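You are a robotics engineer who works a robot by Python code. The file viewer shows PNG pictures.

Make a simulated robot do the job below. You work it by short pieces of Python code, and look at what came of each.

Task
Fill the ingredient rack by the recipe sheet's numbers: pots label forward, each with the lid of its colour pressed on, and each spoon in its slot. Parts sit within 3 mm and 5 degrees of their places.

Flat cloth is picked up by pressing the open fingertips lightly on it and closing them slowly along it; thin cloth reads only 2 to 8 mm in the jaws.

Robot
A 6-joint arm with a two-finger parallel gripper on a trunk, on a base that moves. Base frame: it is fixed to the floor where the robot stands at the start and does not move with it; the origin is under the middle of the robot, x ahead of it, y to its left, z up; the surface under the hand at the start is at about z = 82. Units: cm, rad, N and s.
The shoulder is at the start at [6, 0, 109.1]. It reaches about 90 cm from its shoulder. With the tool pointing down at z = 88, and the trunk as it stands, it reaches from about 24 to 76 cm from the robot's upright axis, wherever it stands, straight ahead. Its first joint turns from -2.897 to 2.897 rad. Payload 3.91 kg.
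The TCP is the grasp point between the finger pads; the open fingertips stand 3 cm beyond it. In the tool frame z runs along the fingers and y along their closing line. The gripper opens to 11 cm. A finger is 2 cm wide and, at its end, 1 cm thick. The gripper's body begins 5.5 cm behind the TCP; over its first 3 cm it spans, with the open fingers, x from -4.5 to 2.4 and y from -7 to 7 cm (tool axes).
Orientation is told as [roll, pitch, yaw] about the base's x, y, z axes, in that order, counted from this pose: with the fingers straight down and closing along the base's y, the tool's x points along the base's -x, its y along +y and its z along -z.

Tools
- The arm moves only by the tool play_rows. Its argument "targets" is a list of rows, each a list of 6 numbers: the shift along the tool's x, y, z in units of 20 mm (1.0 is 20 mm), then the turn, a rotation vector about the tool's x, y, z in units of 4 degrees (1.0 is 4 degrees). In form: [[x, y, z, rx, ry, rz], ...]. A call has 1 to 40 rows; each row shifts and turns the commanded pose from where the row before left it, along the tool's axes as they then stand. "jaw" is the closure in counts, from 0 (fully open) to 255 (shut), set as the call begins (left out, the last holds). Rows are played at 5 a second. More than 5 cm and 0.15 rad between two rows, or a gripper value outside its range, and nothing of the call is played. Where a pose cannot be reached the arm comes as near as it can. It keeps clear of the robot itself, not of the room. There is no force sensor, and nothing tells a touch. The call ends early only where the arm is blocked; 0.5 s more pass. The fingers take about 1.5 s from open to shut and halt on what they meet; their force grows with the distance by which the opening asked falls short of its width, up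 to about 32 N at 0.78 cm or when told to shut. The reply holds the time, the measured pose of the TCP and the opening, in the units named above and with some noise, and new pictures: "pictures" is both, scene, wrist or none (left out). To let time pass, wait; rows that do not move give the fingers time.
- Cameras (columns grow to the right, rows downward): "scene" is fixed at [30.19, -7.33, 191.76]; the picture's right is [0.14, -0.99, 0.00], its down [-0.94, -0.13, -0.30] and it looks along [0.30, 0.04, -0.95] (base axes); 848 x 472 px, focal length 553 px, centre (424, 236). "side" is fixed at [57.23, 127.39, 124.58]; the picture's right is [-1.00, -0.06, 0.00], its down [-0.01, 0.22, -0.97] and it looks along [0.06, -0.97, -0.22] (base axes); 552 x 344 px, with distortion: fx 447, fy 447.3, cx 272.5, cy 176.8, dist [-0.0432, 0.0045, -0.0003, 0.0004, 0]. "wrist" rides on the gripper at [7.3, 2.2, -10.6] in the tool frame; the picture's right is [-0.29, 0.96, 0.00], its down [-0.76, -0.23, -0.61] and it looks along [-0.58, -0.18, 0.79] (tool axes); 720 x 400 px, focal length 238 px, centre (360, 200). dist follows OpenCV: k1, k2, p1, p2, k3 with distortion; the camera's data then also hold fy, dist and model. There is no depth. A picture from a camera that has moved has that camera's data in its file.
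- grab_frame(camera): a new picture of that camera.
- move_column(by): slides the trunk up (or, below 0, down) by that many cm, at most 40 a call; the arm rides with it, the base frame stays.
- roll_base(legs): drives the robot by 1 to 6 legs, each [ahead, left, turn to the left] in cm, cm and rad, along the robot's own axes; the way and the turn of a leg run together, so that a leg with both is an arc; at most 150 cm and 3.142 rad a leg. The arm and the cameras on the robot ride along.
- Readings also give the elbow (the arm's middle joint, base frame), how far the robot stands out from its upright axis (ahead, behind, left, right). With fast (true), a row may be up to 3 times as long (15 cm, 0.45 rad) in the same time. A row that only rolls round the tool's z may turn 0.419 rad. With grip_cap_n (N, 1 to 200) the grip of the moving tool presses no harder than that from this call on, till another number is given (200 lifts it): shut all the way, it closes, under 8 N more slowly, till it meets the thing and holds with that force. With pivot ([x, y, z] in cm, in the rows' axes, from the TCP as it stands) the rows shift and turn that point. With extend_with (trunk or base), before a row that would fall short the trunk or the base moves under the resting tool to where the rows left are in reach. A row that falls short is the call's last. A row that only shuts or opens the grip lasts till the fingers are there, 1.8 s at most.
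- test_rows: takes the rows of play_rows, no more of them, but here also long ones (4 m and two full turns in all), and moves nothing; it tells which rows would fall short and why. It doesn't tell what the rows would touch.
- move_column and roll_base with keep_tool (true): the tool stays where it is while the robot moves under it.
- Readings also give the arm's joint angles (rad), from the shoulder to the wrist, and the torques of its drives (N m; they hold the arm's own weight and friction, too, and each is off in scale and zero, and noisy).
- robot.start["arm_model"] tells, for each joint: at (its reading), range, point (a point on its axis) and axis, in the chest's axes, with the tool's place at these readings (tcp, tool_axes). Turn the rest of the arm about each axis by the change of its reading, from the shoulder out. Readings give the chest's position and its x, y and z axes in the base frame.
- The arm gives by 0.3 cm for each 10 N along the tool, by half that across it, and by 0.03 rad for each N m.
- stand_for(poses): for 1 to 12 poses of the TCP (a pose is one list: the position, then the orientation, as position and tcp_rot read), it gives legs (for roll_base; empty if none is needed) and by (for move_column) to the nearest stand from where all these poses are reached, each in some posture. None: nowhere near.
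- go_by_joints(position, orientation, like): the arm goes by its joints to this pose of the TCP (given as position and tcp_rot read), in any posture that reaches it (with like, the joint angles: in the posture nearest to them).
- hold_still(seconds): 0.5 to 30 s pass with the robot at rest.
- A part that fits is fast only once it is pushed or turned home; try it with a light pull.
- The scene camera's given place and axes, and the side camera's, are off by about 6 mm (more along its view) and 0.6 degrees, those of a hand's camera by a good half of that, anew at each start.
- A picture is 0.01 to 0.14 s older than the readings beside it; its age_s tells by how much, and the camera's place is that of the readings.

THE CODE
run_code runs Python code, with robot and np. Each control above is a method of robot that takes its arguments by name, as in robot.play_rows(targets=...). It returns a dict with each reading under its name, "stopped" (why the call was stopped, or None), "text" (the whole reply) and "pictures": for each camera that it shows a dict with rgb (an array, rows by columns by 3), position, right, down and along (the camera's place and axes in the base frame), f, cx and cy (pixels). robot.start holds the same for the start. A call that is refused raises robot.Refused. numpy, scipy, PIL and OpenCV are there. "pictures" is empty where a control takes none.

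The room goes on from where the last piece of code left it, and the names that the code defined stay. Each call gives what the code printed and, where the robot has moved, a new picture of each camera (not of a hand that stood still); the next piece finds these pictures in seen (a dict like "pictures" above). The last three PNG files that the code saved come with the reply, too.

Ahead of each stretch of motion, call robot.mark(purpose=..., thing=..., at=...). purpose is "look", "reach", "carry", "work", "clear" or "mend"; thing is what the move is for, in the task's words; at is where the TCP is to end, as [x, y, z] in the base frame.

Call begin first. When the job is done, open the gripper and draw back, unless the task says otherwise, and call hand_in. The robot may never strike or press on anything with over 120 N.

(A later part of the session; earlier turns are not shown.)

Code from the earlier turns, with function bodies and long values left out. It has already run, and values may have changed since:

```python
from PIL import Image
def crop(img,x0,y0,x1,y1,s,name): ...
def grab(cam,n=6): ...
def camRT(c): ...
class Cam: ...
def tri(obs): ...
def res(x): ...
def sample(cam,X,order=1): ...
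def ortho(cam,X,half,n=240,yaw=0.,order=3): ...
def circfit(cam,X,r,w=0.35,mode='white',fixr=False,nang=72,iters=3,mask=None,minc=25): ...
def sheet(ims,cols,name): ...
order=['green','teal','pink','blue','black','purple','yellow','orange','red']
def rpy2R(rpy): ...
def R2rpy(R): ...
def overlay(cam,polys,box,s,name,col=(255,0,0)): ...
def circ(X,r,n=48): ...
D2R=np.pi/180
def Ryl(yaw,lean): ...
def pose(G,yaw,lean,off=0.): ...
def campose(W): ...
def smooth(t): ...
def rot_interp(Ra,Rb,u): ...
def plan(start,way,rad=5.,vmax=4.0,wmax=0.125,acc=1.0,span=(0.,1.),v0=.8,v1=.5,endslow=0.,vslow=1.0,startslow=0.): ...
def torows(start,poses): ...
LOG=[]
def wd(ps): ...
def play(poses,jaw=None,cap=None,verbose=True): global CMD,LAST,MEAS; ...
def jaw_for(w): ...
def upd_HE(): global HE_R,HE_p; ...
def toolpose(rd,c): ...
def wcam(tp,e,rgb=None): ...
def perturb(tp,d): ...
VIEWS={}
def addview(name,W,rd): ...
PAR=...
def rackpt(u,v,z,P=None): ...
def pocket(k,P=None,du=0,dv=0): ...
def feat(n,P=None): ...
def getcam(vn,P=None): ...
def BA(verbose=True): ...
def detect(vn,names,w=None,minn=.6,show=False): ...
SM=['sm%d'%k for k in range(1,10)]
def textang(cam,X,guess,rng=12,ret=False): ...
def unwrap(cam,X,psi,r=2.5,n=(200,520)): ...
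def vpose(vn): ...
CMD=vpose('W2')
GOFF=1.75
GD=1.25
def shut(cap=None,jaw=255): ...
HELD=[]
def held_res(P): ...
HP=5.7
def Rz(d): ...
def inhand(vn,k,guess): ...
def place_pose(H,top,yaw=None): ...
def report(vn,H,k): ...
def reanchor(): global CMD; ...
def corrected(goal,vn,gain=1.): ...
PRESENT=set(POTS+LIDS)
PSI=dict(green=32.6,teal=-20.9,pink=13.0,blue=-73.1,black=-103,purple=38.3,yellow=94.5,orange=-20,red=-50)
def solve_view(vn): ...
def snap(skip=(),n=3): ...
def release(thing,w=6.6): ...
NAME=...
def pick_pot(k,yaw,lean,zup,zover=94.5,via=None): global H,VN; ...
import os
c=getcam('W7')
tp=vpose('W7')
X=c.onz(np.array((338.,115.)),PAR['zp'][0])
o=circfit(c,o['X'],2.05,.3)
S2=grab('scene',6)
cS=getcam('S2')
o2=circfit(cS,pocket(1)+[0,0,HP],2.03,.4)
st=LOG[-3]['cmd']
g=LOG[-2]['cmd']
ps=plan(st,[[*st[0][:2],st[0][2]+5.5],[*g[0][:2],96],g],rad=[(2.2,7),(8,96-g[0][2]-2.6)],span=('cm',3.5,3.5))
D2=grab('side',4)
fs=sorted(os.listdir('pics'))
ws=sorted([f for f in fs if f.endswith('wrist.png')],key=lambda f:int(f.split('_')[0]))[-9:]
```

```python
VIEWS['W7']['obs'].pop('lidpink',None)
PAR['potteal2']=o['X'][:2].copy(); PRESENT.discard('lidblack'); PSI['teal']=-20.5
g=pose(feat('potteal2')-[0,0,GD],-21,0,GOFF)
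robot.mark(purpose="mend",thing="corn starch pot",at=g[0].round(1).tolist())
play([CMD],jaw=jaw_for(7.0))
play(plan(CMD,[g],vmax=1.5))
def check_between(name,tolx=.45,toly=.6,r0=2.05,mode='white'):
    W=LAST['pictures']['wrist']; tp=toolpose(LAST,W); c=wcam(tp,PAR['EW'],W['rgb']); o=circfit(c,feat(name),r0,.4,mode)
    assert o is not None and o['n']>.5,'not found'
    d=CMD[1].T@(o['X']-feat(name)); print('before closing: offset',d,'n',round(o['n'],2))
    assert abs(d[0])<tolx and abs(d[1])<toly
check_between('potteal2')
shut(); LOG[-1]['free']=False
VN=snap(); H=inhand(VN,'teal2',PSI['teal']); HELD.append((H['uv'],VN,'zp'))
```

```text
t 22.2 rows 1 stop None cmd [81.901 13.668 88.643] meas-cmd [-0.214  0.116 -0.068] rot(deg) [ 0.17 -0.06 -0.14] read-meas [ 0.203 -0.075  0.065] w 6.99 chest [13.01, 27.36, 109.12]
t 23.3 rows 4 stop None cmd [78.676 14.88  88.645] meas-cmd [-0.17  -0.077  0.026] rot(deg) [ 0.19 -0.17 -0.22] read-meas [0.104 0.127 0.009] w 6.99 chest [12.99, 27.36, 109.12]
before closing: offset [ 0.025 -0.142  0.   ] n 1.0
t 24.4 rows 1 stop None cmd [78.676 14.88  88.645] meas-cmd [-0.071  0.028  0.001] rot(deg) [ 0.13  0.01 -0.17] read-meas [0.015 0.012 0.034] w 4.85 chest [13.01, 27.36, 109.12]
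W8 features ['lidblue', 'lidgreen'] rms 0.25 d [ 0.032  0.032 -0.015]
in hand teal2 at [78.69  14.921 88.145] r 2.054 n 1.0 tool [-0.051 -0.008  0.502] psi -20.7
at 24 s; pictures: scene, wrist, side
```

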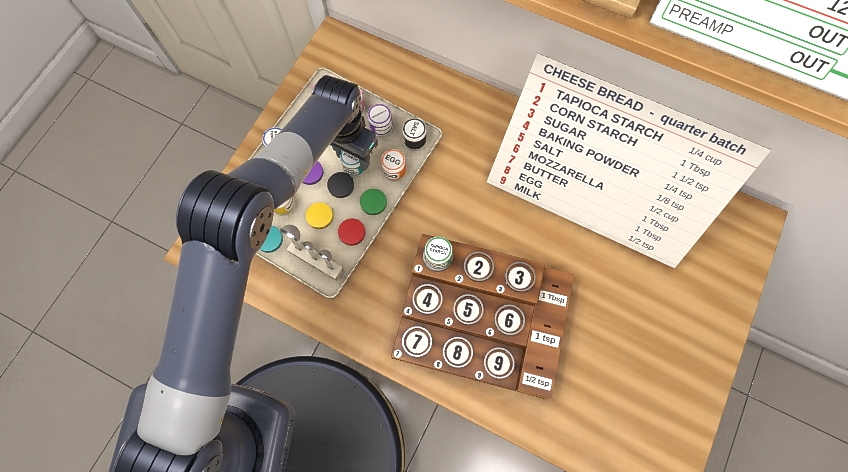

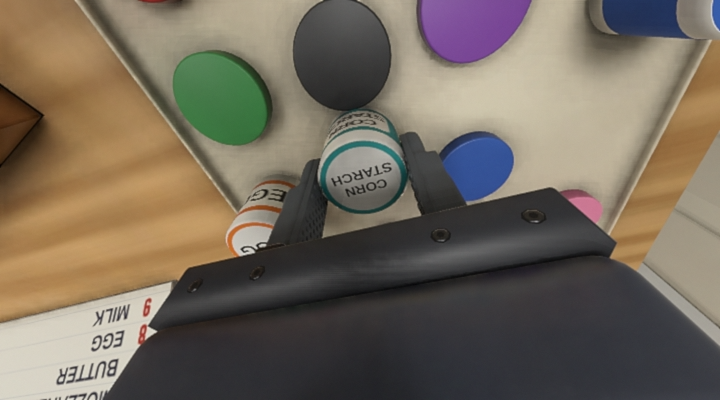

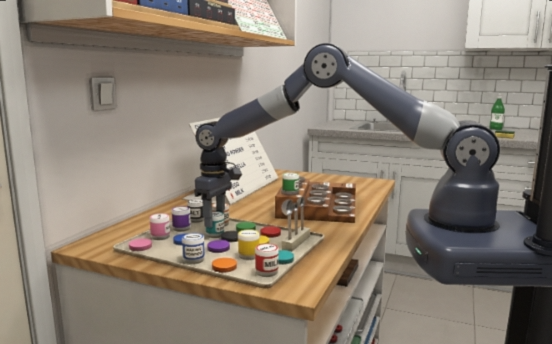

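```python
cS,cW1,cW0,cD=getcam('S0'),getcam('W1'),getcam('W0'),getcam('D0')
a_=lambda p,o,s:np.array(o)+np.array(p)/s
for n,s_,w1,w0,d_ in [('T',(548,968),(688,347),(1392,418),(343,740)),('h',(625,1017),(550,325),(1307,408),(410,692)),('t',(707,1064),(410,310),(1226,398),(470,645))]:
    print(n,*tri([(cS,a_(s_,(190,55),5)),(cW1,a_(w1,(370,20),6)),(cW0,a_(w0,(300,0),4)),(cD,a_(d_,(255,165),10))]))
for n,b,d_ in [('T',24,(343,345)),('h',20.5,(410,385)),('t',17,(468,320))]:
    ry=cD.ray(a_(d_,(255,165),10)); print(n,cD.p+ry*(b-cD.p[1])/ry[1])
```

```text
T [58.445 22.7   84.748] [array([-0.9, -0.2]), array([-0.5,  0.7]), array([-1.2,  0.5]), array([ 0.7, -0. ])]
h [56.844 19.126 84.703] [array([-0.4, -0.1]), array([-0.3,  0.9]), array([-0.3,  0. ]), array([0.5, 0.1])]
t [55.327 15.518 84.745] [array([-0.5,  0. ]), array([-0.2,  0.7]), array([-0.7,  0.2]), array([ 0.4, -0. ])]
T [58.714 24.    95.287]
h [57.103 20.5   93.293]
t [55.661 17.    94.022]
at 24 s; pictures: none, as the robot has not moved
```

```python
OBS={}
for k in order:
    if 'pot'+k in PRESENT: OBS['pot'+k]=(*PAR['pot'+k],2.5,PAR['zp'][0])
    OBS['lid'+k]=(*PAR['lid'+k],2.8,PAR['zl'][0])
OBS['spT']=(58.45+.7,22.7-.3,2.3,95.3); OBS['sph']=(56.85+.4,19.1-.2,1.4,93.4); OBS['spt']=(55.3+.5,15.5-.2,1.7,94.1)
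OBS['rp1']=(*pocket(1)[:2],2.5,pocket(1)[2]+HP)
def gpts(w):
    P=[]
    for s in (1,-1):
        for x in (-1,0,1):
            for z in (3,2,.8): P+=[[x,s*w/2,z],[x,s*(w/2+1),z-.2]]
            for z in (.5,-1,-3,-5): P+=[[x*1.15,s*w/2,z],[x*1.15,s*(w/2+1.9),z]]
    for x in np.linspace(-4.5,2.4,6):
        for y in np.linspace(-7,7,11): P.append([x,y,-5.5])
    for x in (6.5,8.5,10.5):
        for y in (0,2.3,4.5): P.append([x,y,-10.])
    return np.array(P)
def clear_of(P,skip):
    best={}
    for n,(x,y,r_,z) in OBS.items():
        if n in skip: continue
        dr=np.hypot(P[:,0]-x,P[:,1]-y)-r_; dz=P[:,2]-z
        best[n]=np.where((dr>0)&(dz>0),np.hypot(dr,dz),np.maximum(dr,dz)).min()
    if 'rack' not in skip:
        x,y,a=PAR['rack'][:3]; u=(P[:,0]-x)*np.cos(a)+(P[:,1]-y)*np.sin(a); v=-(P[:,0]-x)*np.sin(a)+(P[:,1]-y)*np.cos(a); m=9e9; z0=PAR['rack'][5]
        for u0,u1,v0,v1,z in [(-12,-4,-12,12,z0-2.5),(-4,4,-12,12,z0),(4,12,-12,12,z0+2.5),(-12,12,-18,-12,z0)]:
            d=np.stack([np.maximum(u0-u,u-u1),np.maximum(v0-v,v-v1),P[:,2]-z],1); m=min(m,(np.linalg.norm(np.clip(d,0,None),axis=1)+np.minimum(d.max(1),0)).min())
        best['rack']=m
    n=min(best,key=best.get); return best[n],n
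def audit(ps,w,held=None,skip=(),show=False):
    """least of clearance minus a margin that grows with the sideways speed of the last rows"""
    P0=gpts(w)
    if held is not None: P0=np.r_[P0,held]
    full=[CMD]+ps; worst=(9,None); vl=0
    for i in range(len(ps)):
        a,b=full[i],full[i+1]; v=np.linalg.norm((b[0]-a[0])[:2]); vl=max(v,vl*.6); row=(9,None)
        for u in (.25,.5,.75,1):
            cl,n=clear_of(P0@rot_interp(a[1],b[1],u).T+a[0]+(b[0]-a[0])*u,skip)
            if cl<row[0]: row=(cl,n)
        if show: print(i,b[0].round(1),round(row[0],2),row[1],'need',round(.6*vl,2))
        if row[0]-.6*vl<worst[0]: worst=(row[0]-.6*vl,row[1],i,round(row[0],2))
    print('audit',len(ps),'rows, worst margin',worst); return worst[0]
def potpts(H):
    a=np.linspace(0,2*np.pi,16,endpoint=False); ring=np.stack([2.5*np.cos(a),2.5*np.sin(a),0*a],1)
    return np.r_[ring-[0,0,HP],ring-[0,0,HP/2],[[0,0,-HP]]]@H['R'].T+H['c']
def carry_pot(k,n,zc,via=None,zc0=None,rad0=(3,7),rad1=(8,3),go=True,skip=()):
    global VN
    OBS.pop('pot'+k,None)
    tg=place_pose(H,pocket(n)+[0,0,HP]); hov=(tg[0]+[0,0,1.7],tg[1]); dz=HP+(tg[0][2]-pocket(n)[2]-HP)
    ps=plan(CMD,[[*CMD[0][:2],(zc0 or zc)+dz]]+[[v[0],v[1],v[2]+dz] for v in (via or [])]+[[*hov[0][:2],zc+dz],hov],rad=[rad0]+[7]*len(via or [])+[rad1],span=('cm',4,3),endslow=1.5,vslow=1.1)
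    print('target',tg[0],R2rpy(tg[1])/D2R)
    m=audit(ps,4.9,potpts(H),skip=skip,show=not go)
    if not go: return
    assert m>0
    robot.mark(purpose="carry",thing=NAME[k]+" pot",at=tg[0].round(1).tolist())
    play(ps); reanchor(); VN=snap(); report(VN,H,n)
carry_pot('teal',2,97.5,zc0=93,rad0=(4,7),rad1=(6,4),via=[[66,-5,97.5]],go=False,skip=['lidblack'])
```

```text
target [ 58.043 -13.364  95.221] [ 0.184  0.026 -7.334]
0 [78.7 14.9 89.7] 1.64 potorange need 0.0
1 [78.7 14.9 91.7] 2.23 potorange need 0.0
2 [78.7 14.9 94.7] 2.89 potorange need 0.0
3 [78.  13.8 98.1] 3.46 potorange need 0.75
4 [ 76.2  10.9 100. ] 4.63 potorange need 2.05
5 [ 74.1   7.7 100.8] 5.84 potorange need 2.3
6 [ 72.    4.5 101.6] 6.66 potorange need 2.32
7 [ 70.    1.2 102.3] 7.88 potorange need 2.32
8 [ 67.8  -2.  103. ] 4.95 rp1 need 2.32
9 [ 65.5  -5.2 103.4] 2.97 rp1 need 2.34
10 [ 63.   -8.2 103.7] 2.67 rp1 need 2.35
11 [ 60.5 -10.8 103.5] 2.65 rp1 need 2.16
12 [ 58.7 -12.7 102.3] 2.42 rp1 need 1.57
13 [ 58.1 -13.3 100.3] 2.58 rp1 need 0.94
14 [ 58.  -13.4  98.7] 2.35 rp1 need 0.57
15 [ 58.  -13.4  97.6] 2.03 rp1 need 0.34
16 [ 58.  -13.4  96.9] 1.7 rack need 0.2
audit 17 rows, worst margin (np.float64(0.3188715136032174), 'rp1', 10, np.float64(2.67))
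at 24 s; pictures: none, as the robot has not moved
```

```python
def seat(k,n):
    global VN
    tp=vpose(VN); c=getcam(VN); top=tp[0]+tp[1]@H['c']; o=circfit(c,top,2.05,.35)
    assert np.linalg.norm(o['X']-top)<.12 and np.linalg.norm((top-pocket(n))[:2])<.6
    tg=corrected(place_pose(H,pocket(n)+[0,0,HP-0.03]),VN); h0=CMD[0][2]-tg[0][2]
    play([(tg[0]+[0,0,h*h0],tg[1]) for h in (.78,.55,.32,.12,0)]); LOG[-1]['free']=False
    VN=snap(); report(VN,H,n); print('torques',LAST['joint torques'],LOG[-2]['joint torques'])
    OBS['rp%d'%n]=(*pocket(n)[:2],2.5,pocket(n)[2]+HP)
carry_pot('teal',2,97.5,zc0=93,rad0=(4,7),rad1=(6,4),via=[[66,-5,97.5]],skip=['lidblack'])
seat('teal',2)
```

```text
target [ 58.043 -13.364  95.221] [ 0.184  0.026 -7.334]
audit 17 rows, worst margin (np.float64(0.3188715136032174), 'rp1', 10, np.float64(2.67))
t 28.1 rows 17 stop None cmd [ 58.043 -13.364  96.921] meas-cmd [-0.128  0.081 -0.113] rot(deg) [ 0.2  -0.09  0.02] read-meas [ 0.076 -0.098 -0.018] w 4.85 chest [12.98, 27.27, 109.08]
W9 features ['sm1', 'sm2', 'sm3', 'lidblue', 'lidgreen', 'lidred', 'potpink'] rms 0.23 d [0.029 0.009 0.035]
slip [0.002 0.002 0.   ] r 2.053 psi err -0.2 axis [-0.001 -0.004  1.   ] bottom-pocket [-0.051  0.067  1.614] true-cmd [ 0.015  0.019 -0.006] [ 0.12 -0.03  0.01]
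t 29.3 rows 5 stop None cmd [ 58.028 -13.383  95.197] meas-cmd [0.054 0.058 0.017] rot(deg) [-0.1  -0.14 -0.09] read-meas [0.028 0.094 0.087] w 4.85 chest [12.97, 27.28, 109.08]
W10 features ['sm1', 'sm2', 'sm3', 'lidgreen'] rms 0.12 d [ 0.017 -0.032  0.02 ]
slip [ 0.002 -0.001  0.   ] r 2.055 psi err 0.1 axis [-0.002  0.004  1.   ] bottom-pocket [0.084 0.026 0.056] true-cmd [0.085 0.073 0.08 ] [-0.13 -0.13 -0.02]
torques [-0.4, -21.04, 0.81, -5.83, 0.11, 0.34, -0.2] [-1.05, -22.72, 0.75, -7.33, 0.24, 0.07, -0.15]
at 29 s; pictures: scene, wrist, side
```

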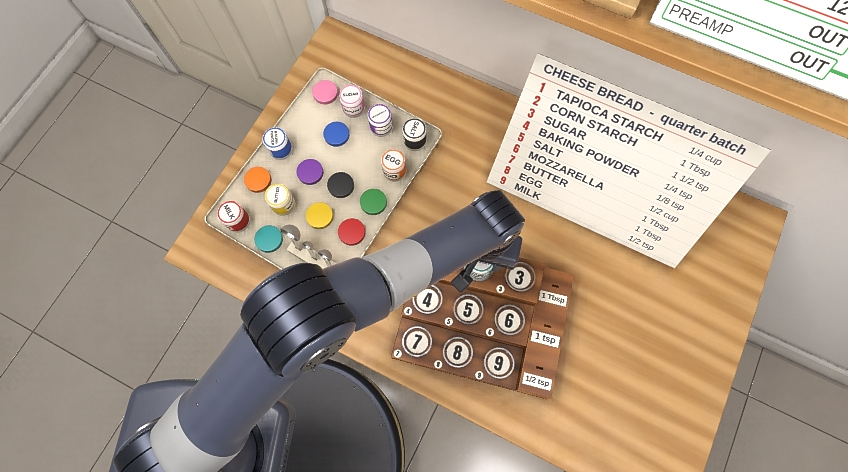

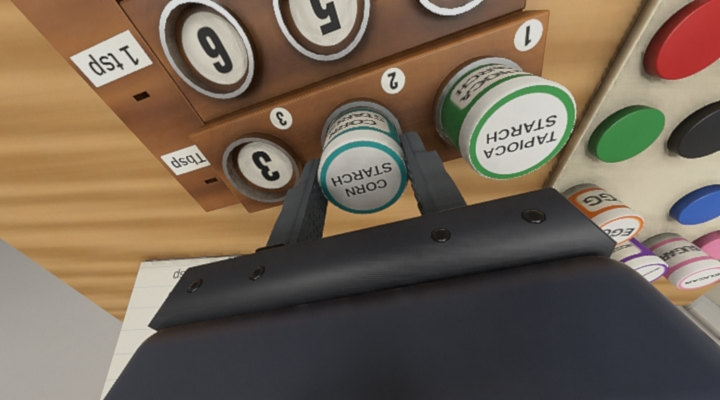

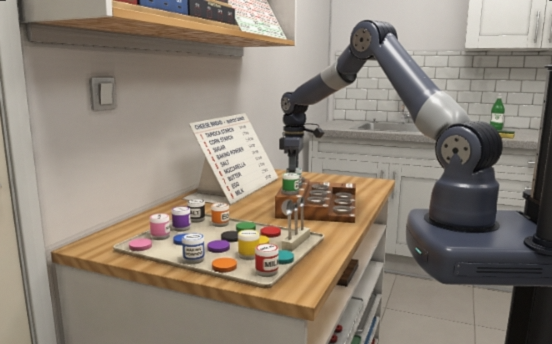

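```python
_feat0=feat
PAR['hp']=np.array([5.7])
def feat(n,P=None):
    P=P or PAR
    if n.startswith('rp'): return np.r_[P[n],pocket(int(n[2]),P)[2]+P['hp'][0]]
    return _feat0(n,P)
def detect(vn,names,w=None,minn=.6,show=False):
    v=VIEWS[vn]; c=getcam(vn)
    for n in names:
        X=feat(n); mode='col' if n[:2] in('li','rl') else 'white'
        r0={'sm':.78,'bi':2.1,'po':2.04,'rp':2.04,'li':2.79,'rl':2.79}[n[:2]]
        uv=c.proj(X); Hh,Wd=c.rgb.shape[:2]
        if (X-c.p)@c.R[2]<0 or not(0<uv[0]<Wd and 0<uv[1]<Hh): continue
        o=circfit(c,X,r0,w or .3,mode)
        if show: print(vn,n,o and ((o['X']-X).round(2),round(o['r'],2),round(o['n'],2),round(o['rms'],3)))
        if o and o['n']>=minn and abs(o['r']-r0)<.1 and np.linalg.norm(o['X']-X)<.6:
            v['obs'][n]=(o['uv'],(.2 if v['kind']=='s' else .3)*(2 if mode=='col' else 1)*(1 if o['n']>.85 else 2))
PAR['rp1']=pocket(1)[:2].copy(); PRESENT.add('rp1'); detect('W10',['rp1'],show=True); detect('W9',['rp1'],show=True); detect('S2',['rp1']+SM)
S3=grab('scene',4); VIEWS['S3']=dict(kind='s',rgb=S3['rgb'],obs={}); PAR['lidblack2']=PAR['lidblack']+[-.25,.1]; detect('S3',['lidblack2'],show=True); detect('W8',['lidblack2'],show=True); PRESENT.add('lidblack2')
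detect('W8',['lidblue','lidgreen','lidpurple']); VIEWS['W7']['obs']['potteal2']=(np.array([338.317,122.558]),.3)
import time; t0=time.time(); sd=BA(); print(PAR['hp'],held_res(PAR)*.03,time.time()-t0)
def pick_pot(k,yaw,lean,zup,zover=98.,via=None,w=7.2,rad0=(2.2,7),go=True):
    global H,VN
    g=pose(feat('pot'+k)-[0,0,GD],yaw,lean,GOFF)
    way=[[*CMD[0][:2],zup]]+(via or [])+[[*g[0][:2],zover],g]
    ps=plan(CMD,way,rad=[rad0]+[7]*len(via or [])+[(9,zover-g[0][2]-5.)],span=('cm',4,6),endslow=5,vslow=1.4)
    m=audit(ps,w,show=not go)
    if not go: return
    assert m>-0.05
    robot.mark(purpose="reach",thing=NAME[k]+" pot",at=g[0].round(1).tolist())
    play(ps,jaw=jaw_for(w) if abs(w-LAST['gripper_width'])>.3 else None); reanchor(); check_between('pot'+k); shut(); LOG[-1]['free']=False
    PRESENT.discard('pot'+k); VN=snap(); H=inhand(VN,k,PSI[k]); HELD.append((H['uv'],VN,'zp'))
pick_pot('pink',-5,22,CMD[0][2]+7.5,w=6.8,rad0=(3,7),go=False)
```

```text
W10 rp1 (array([-0.03,  0.03,  0.  ]), np.float64(2.06), np.float64(1.0), np.float64(0.004))
W9 rp1 (array([-0.04,  0.02,  0.  ]), np.float64(2.05), np.float64(1.0), np.float64(0.004))
S3 lidblack2 (array([0.01, 0.09, 0.  ]), np.float64(2.83), np.float64(0.67), np.float64(0.03))
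W8 lidblack2 (array([0.08, 0.09, 0.  ]), np.float64(2.81), np.float64(0.69), np.float64(0.006))
cost 23.230155900477016
W0 12 rms 0.14 {} [ 0.044  0.056 -0.04 ]
W1 14 rms 0.07 {} [-0.001 -0.003  0.027]
W2 6 rms 0.1 {} [ 0.04  -0.034  0.036]
S0 35 rms 0.08 {} []
S1 18 rms 0.05 {} []
D0 25 rms 0.16 {} []
W3 3 rms 0.05 {} [-0.02  -0.045  0.031]
W4 2 rms 0.09 {} [-0.015  0.022 -0.053]
W5 8 rms 0.08 {} [ 0.008 -0.049 -0.058]
W6 7 rms 0.07 {} [-0.019  0.087  0.015]
W7 4 rms 0.09 {} [-0.008  0.024 -0.028]
S2 10 rms 0.07 {} []
W8 3 rms 0.2 {} [ 0.011  0.019 -0.005]
W9 8 rms 0.11 {} [0.01  0.012 0.025]
W10 5 rms 0.05 {} [-0.002 -0.028  0.001]
S3 1 rms 0.17 {} []
fing 4 rms 0.53 {2: [-1.2, 0.0]} []
EW [-0.264  0.384  0.406 -0.002 -0.    -0.003] sd [0.024 0.094 0.113 0.001 0.001 0.001]
rack [ 50.145 -12.405  -0.12    7.993   7.988  86.569   2.495] sd [0.046 0.039 0.001 0.015 0.014 0.153 0.022]
sm [-3.053  3.058] sd [0.013 0.013]
zp [88.213] sd [0.145]
zl [83.525] sd [0.147]
fing [0.927 2.746] sd [0.027 0.152]
[5.791] [-0.013 -0.005] 2.3377304077148438
0 [ 58.  -13.4  96.2] 0.32 rp1 need 0.0
1 [ 58.  -13.4  98.2] 0.89 rp2 need 0.0
2 [ 58.4 -13.1 101. ] 1.43 rp2 need 0.28
3 [ 61.  -10.7 102.1] 3.54 rp2 need 2.1
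4 [ 63.8  -8.1 101.9] 4.27 rp1 need 2.33
5 [ 66.7  -5.5 101.5] 4.91 rp1 need 2.32
6 [ 69.5  -2.9 101.1] 6.35 rp1 need 2.32
7 [ 72.4  -0.3 100.7] 8.36 rp1 need 2.32
8 [ 75.3   2.3 100.3] 9 None need 2.32
9 [78.1  4.9 99.9] 8.64 potorange need 2.32
10 [81.   7.6 99.5] 8.24 potorange need 2.32
11 [83.9 10.2 99.1] 8.07 potorange need 2.32
12 [86.7 12.8 98.7] 7.41 potpurple need 2.32
13 [89.2 15.1 97.9] 6.59 potpurple need 2.05
14 [91.1 16.8 96.6] 5.26 potpink need 1.5
15 [92.  17.6 94.8] 3.58 potpink need 0.9
16 [92.1 17.7 93.3] 2.16 potpink need 0.54
17 [92.1 17.7 91.9] 1.1 potpink need 0.32
18 [92.1 17.7 90.5] 0.92 potpink need 0.19
19 [92.1 17.7 89.3] 0.22 potpurple need 0.12
20 [92.1 17.7 88.6] 0.03 potpurple need 0.07
audit 21 rows, worst margin (np.float64(-0.039643808019732676), 'potpurple', 20, np.float64(0.03))
at 29 s; pictures: none, as the robot has not moved
```

```python
HP=5.78
OBS['lidblack']=(*PAR['lidblack2'],2.8,PAR['zl'][0])
pick_pot('pink',12,22,CMD[0][2]+7.5,w=6.6,rad0=(3,7),go=False)
release("corn starch pot",6.6)
pick_pot('pink',12,22,CMD[0][2]+7.5,w=6.6,rad0=(3,7))
carry_pot('pink',3,97.8,zc0=94,rad0=(4,7),rad1=(6,4),via=[[68,-10,97.8]],go=False)
```

```text
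0 [ 58.  -13.4  96.2] 0.39 rp1 need 0.0
1 [ 58.  -13.4  98.2] 0.79 rp2 need 0.0
2 [ 58.4 -13.1 101. ] 1.37 rp2 need 0.27
3 [ 60.9 -10.7 102.1] 3.53 rp2 need 2.09
4 [ 63.8  -8.1 101.9] 4.26 rp1 need 2.33
5 [ 66.7  -5.5 101.5] 4.79 rp1 need 2.32
6 [ 69.5  -2.9 101.1] 6.55 rp1 need 2.32
7 [ 72.4  -0.3 100.7] 8.68 rp1 need 2.32
8 [ 75.3   2.2 100.3] 9 None need 2.32
9 [78.1  4.8 99.9] 8.63 potorange need 2.32
10 [81.   7.4 99.5] 8.27 potorange need 2.32
11 [83.9 10.  99.1] 8.05 potblack need 2.32
12 [86.7 12.6 98.7] 7.4 potpurple need 2.32
13 [89.3 14.9 97.9] 6.58 potpurple need 2.04
14 [91.1 16.6 96.5] 5.27 potpink need 1.49
15 [92.  17.4 94.8] 3.55 potpink need 0.9
16 [92.2 17.5 93.2] 2.11 potpink need 0.54
17 [92.2 17.5 91.9] 1.01 potpink need 0.32
18 [92.2 17.5 90.5] 0.83 potpink need 0.19
19 [92.2 17.5 89.3] 0.8 potpink need 0.12
20 [92.2 17.5 88.6] 0.8 potpink need 0.07
audit 21 rows, worst margin (np.float64(0.3885985054014835), 'rp1', 0, np.float64(0.39))
t 29.9 rows 1 stop None cmd [ 58.028 -13.383  95.197] meas-cmd [-0.096  0.005 -0.137] rot(deg) [-0.08 -0.19 -0.17] read-meas [ 0.128 -0.043  0.101] w 6.52 chest [12.97, 27.28, 109.07]
audit 21 rows, worst margin (np.float64(0.3885985054014835), 'rp1', 0, np.float64(0.39))
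t 34.5 rows 21 stop None cmd [92.157 17.538 88.585] meas-cmd [-0.074  0.126 -0.191] rot(deg) [ 0.18  0.13 -0.09] read-meas [ 0.067 -0.174 -0.044] w 6.52 chest [12.98, 27.52, 109.04]
before closing: offset [ 0.059  0.104 -0.024] n 1.0
t 35.8 rows 1 stop None cmd [92.165 17.543 88.574] meas-cmd [-0.09  -0.034 -0.215] rot(deg) [ 0.07 -0.07 -0.02] read-meas [ 0.055 -0.009  0.011] w 4.84 chest [12.96, 27.52, 109.04]
W11 features ['lidpink', 'potpurple'] rms 0.15 d [ 0.019 -0.021  0.052]
in hand pink at [92.759 17.615 88.213] r 2.045 n 1.0 tool [-0.526 -0.003  0.433] psi 13.0
target [ 56.477 -21.203  95.047] [ -0.019 -22.061  -7.941]
0 [92.2 17.5 89.6] 1.49 potpurple need 0.0
1 [92.2 17.5 91.5] 1.81 potpurple need 0.0
2 [92.2 17.5 94.4] 2.87 potpurple need 0.0
3 [91.8 17.1 98. ] 2.98 potpurple need 0.36
4 [ 89.7  14.7 100.1] 4.68 potpurple need 1.91
5 [ 87.2  11.8 100.8] 6.13 potpurple need 2.28
6 [ 84.6   9.  101.2] 6.74 potpurple need 2.31
7 [ 82.1   6.1 101.6] 7.14 potpurple need 2.31
8 [ 79.6   3.2 102. ] 7.54 potblack need 2.31
9 [ 77.    0.3 102.4] 7.94 potorange need 2.31
10 [ 74.5  -2.6 102.8] 8.57 potorange need 2.31
11 [ 71.9  -5.5 103.2] 8.89 rp1 need 2.31
12 [ 69.3  -8.4 103.5] 6.95 rp1 need 2.31
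13 [ 66.7 -11.2 103.7] 5.42 rp2 need 2.32
14 [ 64.  -13.9 103.8] 3.44 rp2 need 2.32
15 [ 61.2 -16.6 103.8] 3.08 rp2 need 2.32
16 [ 58.7 -19.  103.5] 2.89 rp2 need 2.08
17 [ 57.  -20.7 102.1] 2.64 rp2 need 1.44
18 [ 56.5 -21.2 100. ] 2.7 rp2 need 0.87
19 [ 56.5 -21.2  98.5] 2.19 rp2 need 0.52
20 [ 56.5 -21.2  97.4] 2.04 rp2 need 0.31
21 [ 56.5 -21.2  96.7] 1.69 rack need 0.19
audit 22 rows, worst margin (np.float64(0.7626554420051312), 'rp2', 15, np.float64(3.08))
at 36 s; pictures: scene, wrist, side
```

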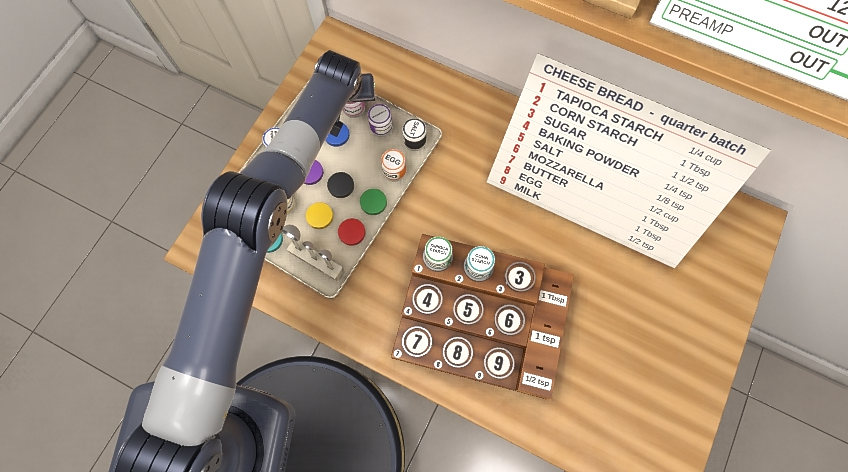

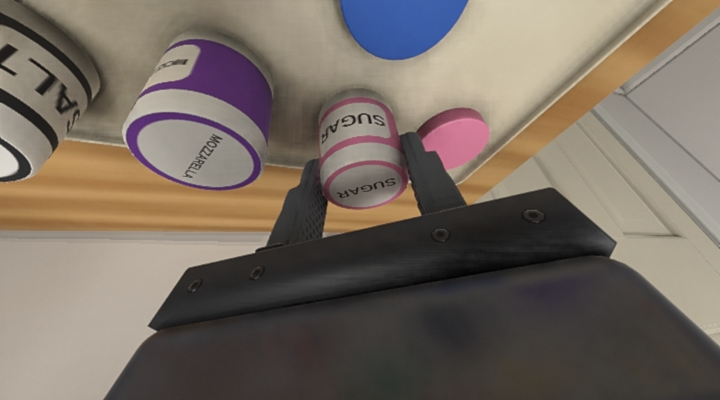

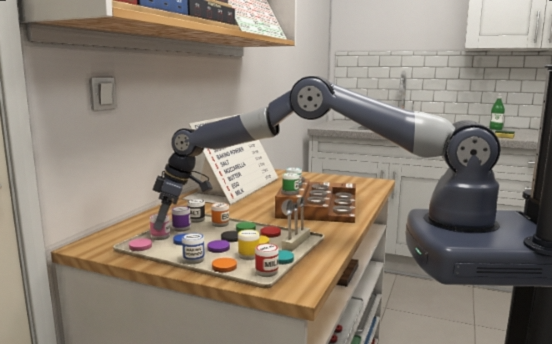

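```python
PAR['rp2']=pocket(2)[:2].copy(); PRESENT.add('rp2')
carry_pot('pink',3,97.5,zc0=94,rad0=(4,7),rad1=(6,4),via=[[68,-10,97.3]])
seat('pink',3)
pick_pot('blue',-40,0,CMD[0][2]+7.5,w=7.2,rad0=(3,7),go=False)
```

```text
target [ 56.477 -21.203  95.047] [ -0.019 -22.061  -7.941]
audit 22 rows, worst margin (np.float64(0.3850433908741868), 'rp2', 15, np.float64(2.69))
t 40.6 rows 22 stop None cmd [ 56.477 -21.203  96.747] meas-cmd [-0.026  0.005 -0.263] rot(deg) [-0.18  0.16  0.23] read-meas [ 0.059 -0.092  0.136] w 4.84 chest [12.9, 27.2, 109.07]
W12 features ['sm3', 'potblack', 'potorange', 'potpurple', 'rp1', 'rp2'] rms 0.23 d [-0.011  0.016  0.044]
slip [-0.005  0.003  0.   ] r 2.042 psi err 0.5 axis [0.002 0.003 1.   ] bottom-pocket [-0.022 -0.036  1.548] true-cmd [-0.017 -0.011 -0.124] [-0.18  0.11  0.25]
t 41.8 rows 5 stop None cmd [ 56.494 -21.192  95.142] meas-cmd [-0.13   0.104 -0.057] rot(deg) [-0.13 -0.16  0.04] read-meas [ 0.096 -0.122 -0.045] w 4.84 chest [12.89, 27.21, 109.07]
W13 features ['sm3', 'potblack', 'potorange', 'potpurple', 'rp2'] rms 0.13 d [ 0.052 -0.015  0.016]
slip [-0.001  0.006  0.   ] r 2.05 psi err -0.4 axis [-0.005 -0.001  1.   ] bottom-pocket [0.017 0.048 0.034] true-cmd [-0.03   0.028 -0.063] [-0.12 -0.19  0.03]
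torques [-0.55, -22.47, 0.75, -7.12, 0.48, 0.05, -0.18] [-1.2, -22.48, 0.78, -7.32, 0.55, -0.2, -0.14]
0 [ 56.5 -21.2  96.2] 0.23 rp2 need 0.0
1 [ 56.5 -21.2  98.1] 0.87 rp2 need 0.0
2 [ 56.7 -20.8 101. ] 1.29 rp3 need 0.28
3 [ 58.1 -17.6 102.1] 3.24 rp3 need 2.09
4 [ 59.7 -14.1 102. ] 4.06 rp3 need 2.33
5 [ 61.3 -10.5 101.7] 3.82 rp2 need 2.33
6 [ 63.   -7.  101.4] 3.75 rp2 need 2.33
7 [ 64.6  -3.5 101.1] 3.75 rp1 need 2.33
8 [ 66.2   0.1 100.8] 3.77 rp1 need 2.33
9 [ 67.8   3.6 100.5] 4.61 rp1 need 2.33
10 [ 69.4   7.1 100.2] 7.11 rp1 need 2.33
11 [71.  10.7 99.8] 9 None need 2.33
12 [72.6 14.2 99.5] 9 None need 2.33
13 [74.2 17.7 99.2] 9 None need 2.33
14 [75.8 21.3 98.9] 8.99 potblue need 2.33
15 [77.4 24.8 98.6] 7.51 potblue need 2.33
16 [78.9 27.9 97.9] 6.71 potblue need 2.07
17 [79.9 30.3 96.6] 5.48 potblue need 1.54
18 [80.5 31.5 94.9] 3.88 potblue need 0.92
19 [80.6 31.7 93.4] 2.49 potblue need 0.55
20 [80.6 31.7 92. ] 1.4 potblue need 0.33
21 [80.6 31.7 90.7] 1.09 potblue need 0.2
22 [80.6 31.7 89.4] 1.09 potblue need 0.12
23 [80.6 31.7 88.7] 1.09 potblue need 0.07
audit 24 rows, worst margin (np.float64(0.23366367902772822), 'rp2', 0, np.float64(0.23))
at 42 s; pictures: scene, wrist, side
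```

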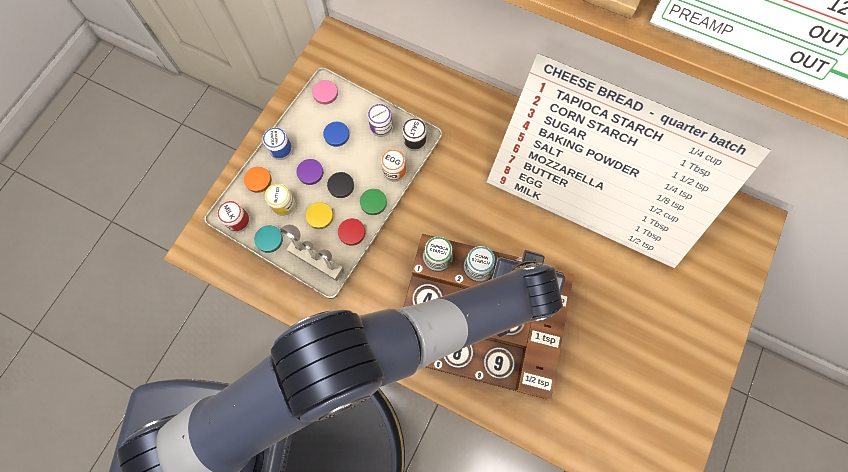

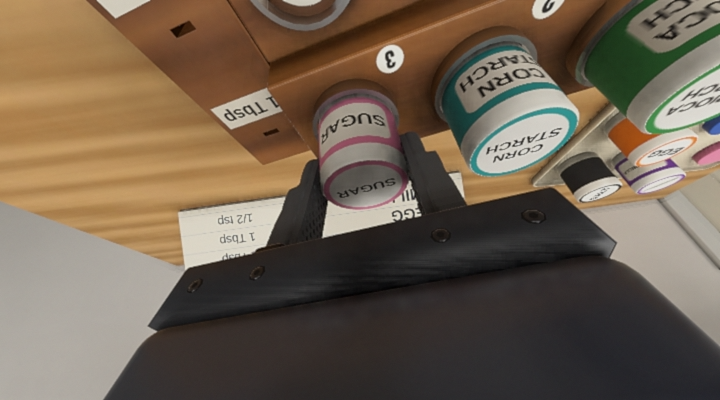

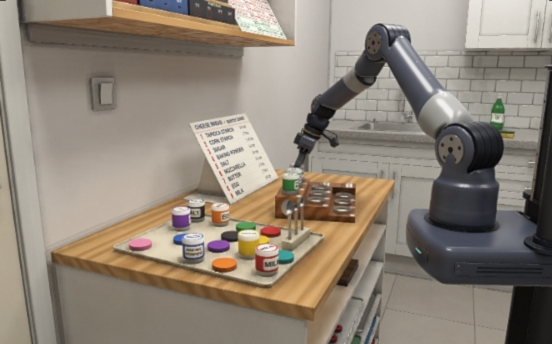

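```python
release("sugar pot",6.6)
PAR['rp3']=pocket(3)[:2].copy(); PRESENT.add('rp3')
pick_pot('blue',-45,0,CMD[0][2]+7.5,w=6.6,rad0=(3,7))
carry_pot('blue',4,96.5,zc0=93,rad0=(4,7),rad1=(6,4),via=[[60,7.5,96.5]],go=False)
```

```text
t 42.6 rows 1 stop None cmd [ 56.494 -21.192  95.142] meas-cmd [-0.066  0.037 -0.063] rot(deg) [-0.02 -0.22 -0.01] read-meas [ 0.052 -0.155 -0.039] w 6.55 chest [12.89, 27.2, 109.07]
audit 24 rows, worst margin (np.float64(0.36104780071248344), 'rp2', 0, np.float64(0.36))
t 47.9 rows 24 stop None cmd [80.568 31.666 88.713] meas-cmd [-0.234  0.033 -0.066] rot(deg) [ 0.05 -0.03 -0.22] read-meas [ 0.196 -0.049 -0.026] w 6.55 chest [12.91, 27.48, 109.09]
before closing: offset [-0.022 -0.109  0.   ] n 1.0
t 49.1 rows 1 stop None cmd [80.556 31.667 88.701] meas-cmd [-0.234  0.2   -0.004] rot(deg) [-0.02 -0.06 -0.03] read-meas [ 0.168 -0.217 -0.047] w 4.8 chest [12.91, 27.48, 109.09]
W14 features ['lidorange', 'lidpurple', 'lidred', 'lidyellow', 'potyellow'] rms 0.27 d [ 0.041 -0.01  -0.013]
in hand blue at [80.554 31.635 88.213] r 2.046 n 1.0 tool [-0.154 -0.005  0.448] psi -72.8
target [50.958 -4.526 92.797] [ 0.045 -0.118 20.777]
0 [80.6 31.7 89.8] 3.25 lidorange need 0.0
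1 [80.6 31.7 91.8] 3.31 lidorange need 0.0
2 [80.6 31.7 94.8] 4.35 lidorange need 0.0
3 [79.6 30.5 98.2] 6.71 lidpurple need 0.89
4 [77.2 27.8 99.7] 6.9 potyellow need 2.19
5 [ 74.7  24.8 100.2] 6.46 potyellow need 2.36
6 [ 72.1  21.7 100.7] 6.5 potyellow need 2.37
7 [ 69.6  18.7 101.1] 6.4 spT need 2.37
8 [ 67.   15.7 101.5] 5.64 spT need 2.37
9 [ 64.4  12.7 102. ] 5.24 spt need 2.37
10 [ 61.9   9.7 102.3] 4.66 spt need 2.37
11 [ 59.4   6.6 102.6] 4.8 spt need 2.38
12 [ 57.    3.5 102.7] 4.53 rp1 need 2.38
13 [ 54.6   0.3 102.7] 2.85 rp1 need 2.38
14 [ 52.4  -2.6 102.2] 2.4 rp1 need 2.18
15 [ 51.1  -4.3 100.2] 2.41 rp1 need 1.31
16 [51.  -4.5 97.9] 2.91 rp1 need 0.78
17 [51.  -4.5 96.3] 1.81 rack need 0.47
18 [51.  -4.5 95.2] 1.5 rack need 0.28
19 [51.  -4.5 94.5] 1.5 rack need 0.17
audit 20 rows, worst margin (np.float64(0.2178213169400549), 'rp1', 14, np.float64(2.4))
at 49 s; pictures: scene, wrist, side
```

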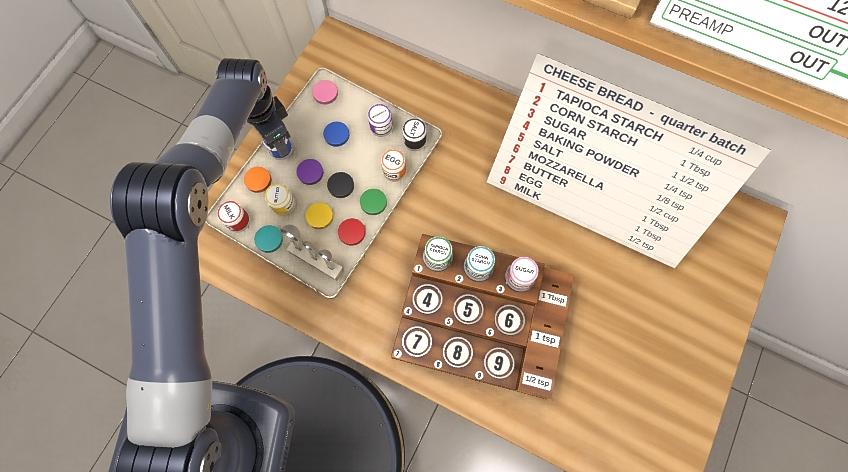

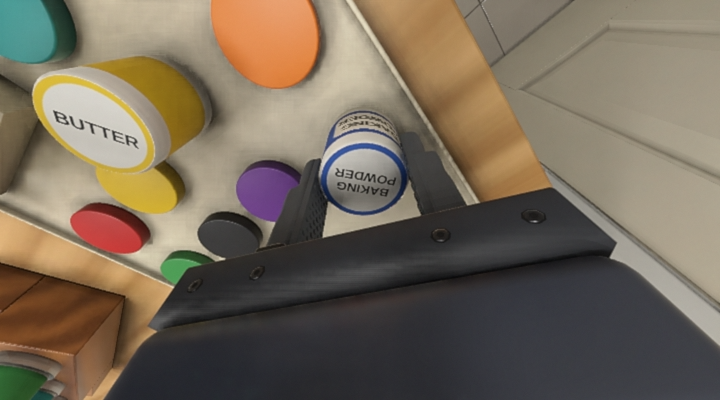

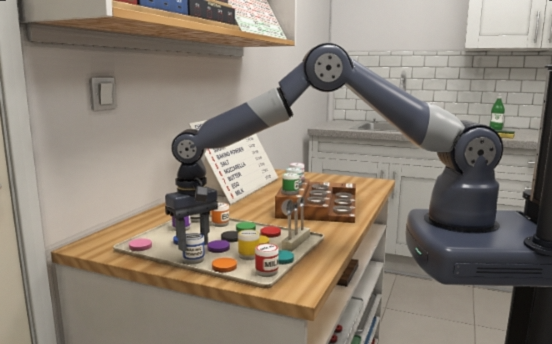

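```python
carry_pot('blue',4,96.5,zc0=93,rad0=(4,7),rad1=(6,4),via=[[60,7.3,96.3]])
seat('blue',4)
def options(k,n,yaws,lean,w=6.6):
    for y in yaws:
        g=pose(feat('pot'+k)-[0,0,GD],y,lean,GOFF); f=y+PAR['rack'][2]/D2R-PSI[k]; t=pose(pocket(n)+[0,0,HP-GD],f,lean,GOFF)
        P0=gpts(w)
        a=min(clear_of(P0@g[1].T+g[0]+[0,0,h],['pot'+k]) for h in (0,1,2,3)); b=min(clear_of(P0@t[1].T+t[0]+[0,0,h],[]) for h in (0,1,2,3))
        print(k,'yaw',y,'->',round(f),'pick',round(a[0],2),a[1],'place',round(b[0],2),b[1],'reach',round(wd(g),1),round(wd((g[0]+[0,0,11],g[1])),1),round(wd(t),1))
options('black',5,[-70,-60,-50,-40],20)
```

```text
target [50.958 -4.526 92.797] [ 0.045 -0.118 20.777]
audit 20 rows, worst margin (np.float64(0.17011488839462396), 'rp1', 14, np.float64(2.35))
t 53.6 rows 20 stop None cmd [50.958 -4.526 94.497] meas-cmd [-0.02  -0.159 -0.118] rot(deg) [ 0.08 -0.19 -0.24] read-meas [0.023 0.006 0.042] w 4.8 chest [12.85, 27.31, 109.07]
W15 features ['sm3', 'sm4', 'sm5', 'sm6', 'lidteal', 'rp3'] rms 0.14 d [0.024 0.064 0.027]
slip [0.008 0.004 0.   ] r 2.05 psi err -0.5 axis [-0.005 -0.002  1.   ] bottom-pocket [ 0.054 -0.075  1.63 ] true-cmd [ 0.017 -0.08  -0.042] [ 0.11 -0.25 -0.23]
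t 54.8 rows 5 stop None cmd [50.941 -4.447 92.809] meas-cmd [ 0.058 -0.024 -0.078] rot(deg) [ 0.14 -0.09  0.  ] read-meas [-0.099 -0.069  0.139] w 4.8 chest [12.85, 27.31, 109.07]
W16 features ['sm1', 'sm3', 'sm4', 'sm5', 'sm6', 'rp3'] rms 0.11 d [-0.032 -0.024 -0.007]
slip [0.005 0.005 0.   ] r 2.044 psi err 0.1 axis [ 0.003 -0.001  1.   ] bottom-pocket [-0.055  0.009 -0.004] true-cmd [-0.023 -0.083 -0.016] [ 0.17 -0.07  0.04]
torques [-1.14, -18.75, 0.76, -5.65, 0.04, 0.03, -0.09] [-1.3, -17.87, 0.77, -6.36, 0.17, 0.09, -0.14]
black yaw -70 -> 26 pick 1.69 potorange place 1.38 rp4 reach 67.2 67.9 49.7
black yaw -60 -> 36 pick 1.5 potpurple place 1.32 rack reach 66.2 66.9 51.0
black yaw -50 -> 46 pick 0.87 potpurple place 1.1 rack reach 65.4 66.1 52.3
black yaw -40 -> 56 pick 0.39 potpurple place 0.82 rack reach 64.8 65.5 53.5
at 55 s; pictures: scene, wrist, side
```

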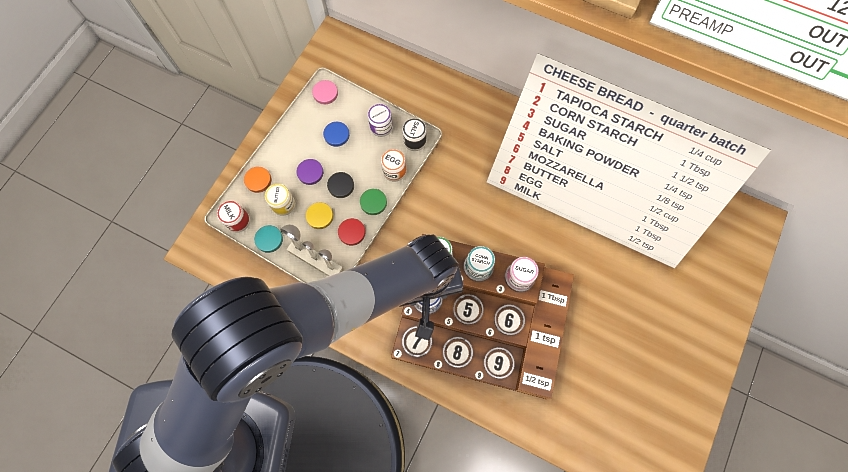

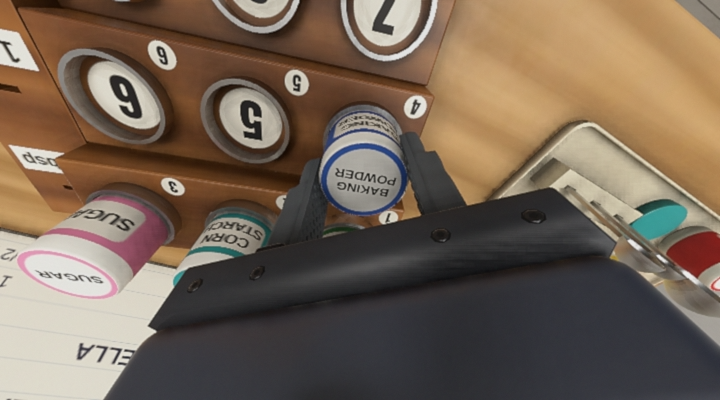

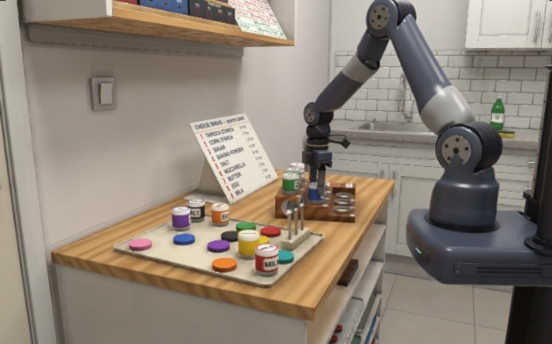

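```python
release("baking powder pot",6.6)
PAR['rp4']=pocket(4)[:2].copy(); PRESENT.add('rp4')
pick_pot('black',-55,20,102.,w=6.6,rad0=(4,7))
carry_pot('black',5,97.7,zc0=94,rad0=(4,7),rad1=(6,4),via=[[65,-6,97.7]],go=False)
```

```text
t 55.5 rows 1 stop None cmd [50.941 -4.447 92.809] meas-cmd [ 0.043 -0.007 -0.081] rot(deg) [ 0.14 -0.06 -0.02] read-meas [-0.104 -0.077  0.142] w 6.64 chest [12.85, 27.31, 109.07]
audit 20 rows, worst margin (np.float64(0.6003735031653145), 'potblack', 17, np.float64(0.81))
t 60.0 rows 20 stop None cmd [86.097  3.468 88.607] meas-cmd [-0.122  0.086 -0.09 ] rot(deg) [ 0.14 -0.01  0.15] read-meas [ 0.235 -0.014  0.173] w 6.64 chest [13.02, 27.39, 109.04]
before closing: offset [ 0.013 -0.011 -0.005] n 1.0
t 61.3 rows 1 stop None cmd [86.097  3.476 88.605] meas-cmd [-0.029  0.03  -0.111] rot(deg) [ 0.11 -0.21  0.07] read-meas [0.102 0.064 0.216] w 4.86 chest [13.01, 27.41, 109.04]
W17 features ['potorange', 'potpurple'] rms 0.06 d [-0.041  0.014  0.018]
in hand black at [86.441  3.019 88.213] r 2.063 n 1.0 tool [-0.466 -0.01   0.604] psi -103.1
target [ 49.654 -12.824  92.757] [  0.16  -20.035  41.232]
0 [86.1  3.5 89.6] 1.59 potpurple need 0.0
1 [86.1  3.5 91.6] 1.95 potpurple need 0.0
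2 [86.1  3.5 94.6] 3.1 potpurple need 0.0
3 [85.6  3.2 98.2] 3.55 potpurple need 0.34
4 [ 82.7   2.  100.5] 5.18 potorange need 1.86
5 [ 79.6   0.5 101.3] 6.51 potorange need 2.1
6 [ 76.6  -0.8 101.9] 7.29 potorange need 1.95
7 [ 73.8  -2.1 102.3] 8.25 potorange need 1.84
8 [ 71.1  -3.3 102.8] 8.05 rp1 need 1.78
9 [ 68.4  -4.5 103.2] 5.57 rp1 need 1.76
10 [ 65.7  -5.7 103.5] 3.51 rp1 need 1.77
11 [ 63.   -6.9 103.8] 2.83 rp1 need 1.81
12 [ 60.1  -8.2 103.9] 2.88 rp1 need 1.88
13 [ 57.1  -9.5 103.9] 2.97 rp1 need 2.0
14 [ 53.7 -11.  103.8] 2.9 rp2 need 2.21
15 [ 50.7 -12.4 102.6] 2.4 rp2 need 1.98
16 [ 49.7 -12.8 100. ] 2.48 rp2 need 1.19
17 [ 49.7 -12.8  97.8] 2.44 rp2 need 0.71
18 [ 49.7 -12.8  96.2] 1.79 rack need 0.43
19 [ 49.7 -12.8  95.1] 1.5 rack need 0.26
20 [ 49.7 -12.8  94.5] 1.5 rack need 0.15
audit 21 rows, worst margin (np.float64(0.4230100034538302), 'rp2', 15, np.float64(2.4))
at 61 s; pictures: scene, wrist, side
```

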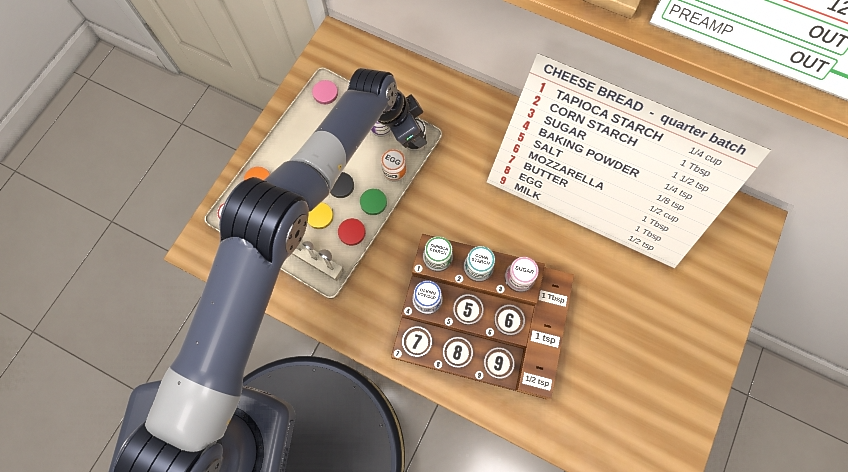

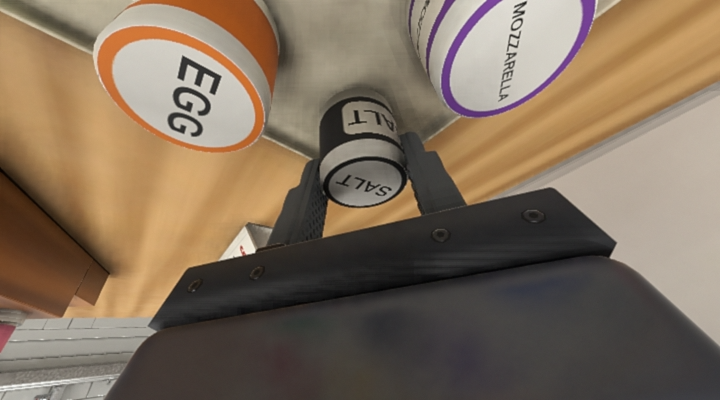

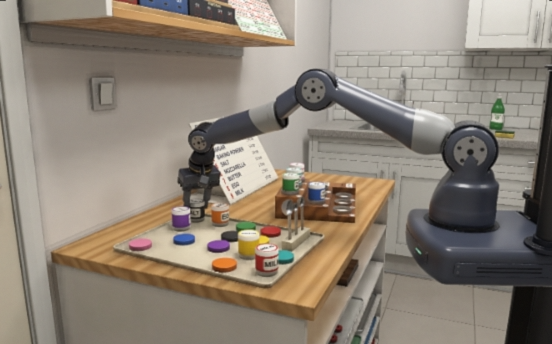

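```python
carry_pot('black',5,97.7,zc0=94,rad0=(4,7),rad1=(6,4),via=[[65,-6,97.7]])
seat('black',5)
options('purple',6,[-10,0,10,20,30],17)
c=getcam('W17'); print('egg',textang(c,feat('potorange'),-20),'mozz',textang(c,feat('potpurple'),38),'butter',textang(getcam('W14'),feat('potyellow'),94))
```

```text
target [ 49.654 -12.824  92.757] [  0.16  -20.035  41.232]
audit 21 rows, worst margin (np.float64(0.4230100034538302), 'rp2', 15, np.float64(2.4))
t 66.0 rows 21 stop None cmd [ 49.654 -12.824  94.457] meas-cmd [-0.071 -0.099 -0.181] rot(deg) [ 0.03  0.05 -0.05] read-meas [0.067 0.063 0.085] w 4.86 chest [12.99, 27.27, 109.08]
W18 features ['sm3', 'sm4', 'sm5', 'sm6', 'sm7', 'rp3'] rms 0.06 d [ 0.033 -0.078  0.075]
slip [-0.011 -0.009  0.   ] r 2.06 psi err -0.0 axis [-0.001 -0.001  1.   ] bottom-pocket [-0.009 -0.15   1.637] true-cmd [-0.001 -0.137 -0.04 ] [ 0.04 -0.03 -0.04]
t 67.1 rows 5 stop None cmd [ 49.655 -12.687  92.766] meas-cmd [ 0.1    0.059 -0.099] rot(deg) [ 0.03 -0.08 -0.09] read-meas [-0.036 -0.042  0.052] w 4.86 chest [12.99, 27.28, 109.08]
W19 features ['sm3', 'sm4', 'sm5', 'sm6', 'sm7', 'rp3'] rms 0.11 d [-0.052 -0.072  0.047]
slip [-0.01  -0.009  0.   ] r 2.059 psi err 0.0 axis [-0.  0.  1.] bottom-pocket [ 0.024  0.091 -0.015] true-cmd [ 0.03  -0.034 -0.025] [ 0.01 -0.05 -0.11]
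torques [-1.11, -20.47, 0.76, -5.69, 0.42, 0.14, -0.2] [-1.54, -20.39, 0.82, -6.43, 0.57, 0.21, -0.12]
purple yaw -10 -> -55 pick 3.97 lidblue place 1.18 rack reach 65.5 66.3 50.1
purple yaw 0 -> -45 pick 3.7 lidblue place 1.15 rp5 reach 65.7 66.5 50.3
purple yaw 10 -> -35 pick 3.61 lidblue place 0.46 rp5 reach 66.1 66.9 50.7
purple yaw 20 -> -25 pick 3.7 lidblue place 0.1 rp5 reach 66.7 67.4 51.3
purple yaw 30 -> -15 pick 3.87 lidblue place 0.22 rp5 reach 67.4 68.2 52.0
egg -21.09144688605516 mozz 38.136986510237186 butter 93.72836090306299
at 67 s; pictures: scene, wrist, side
```

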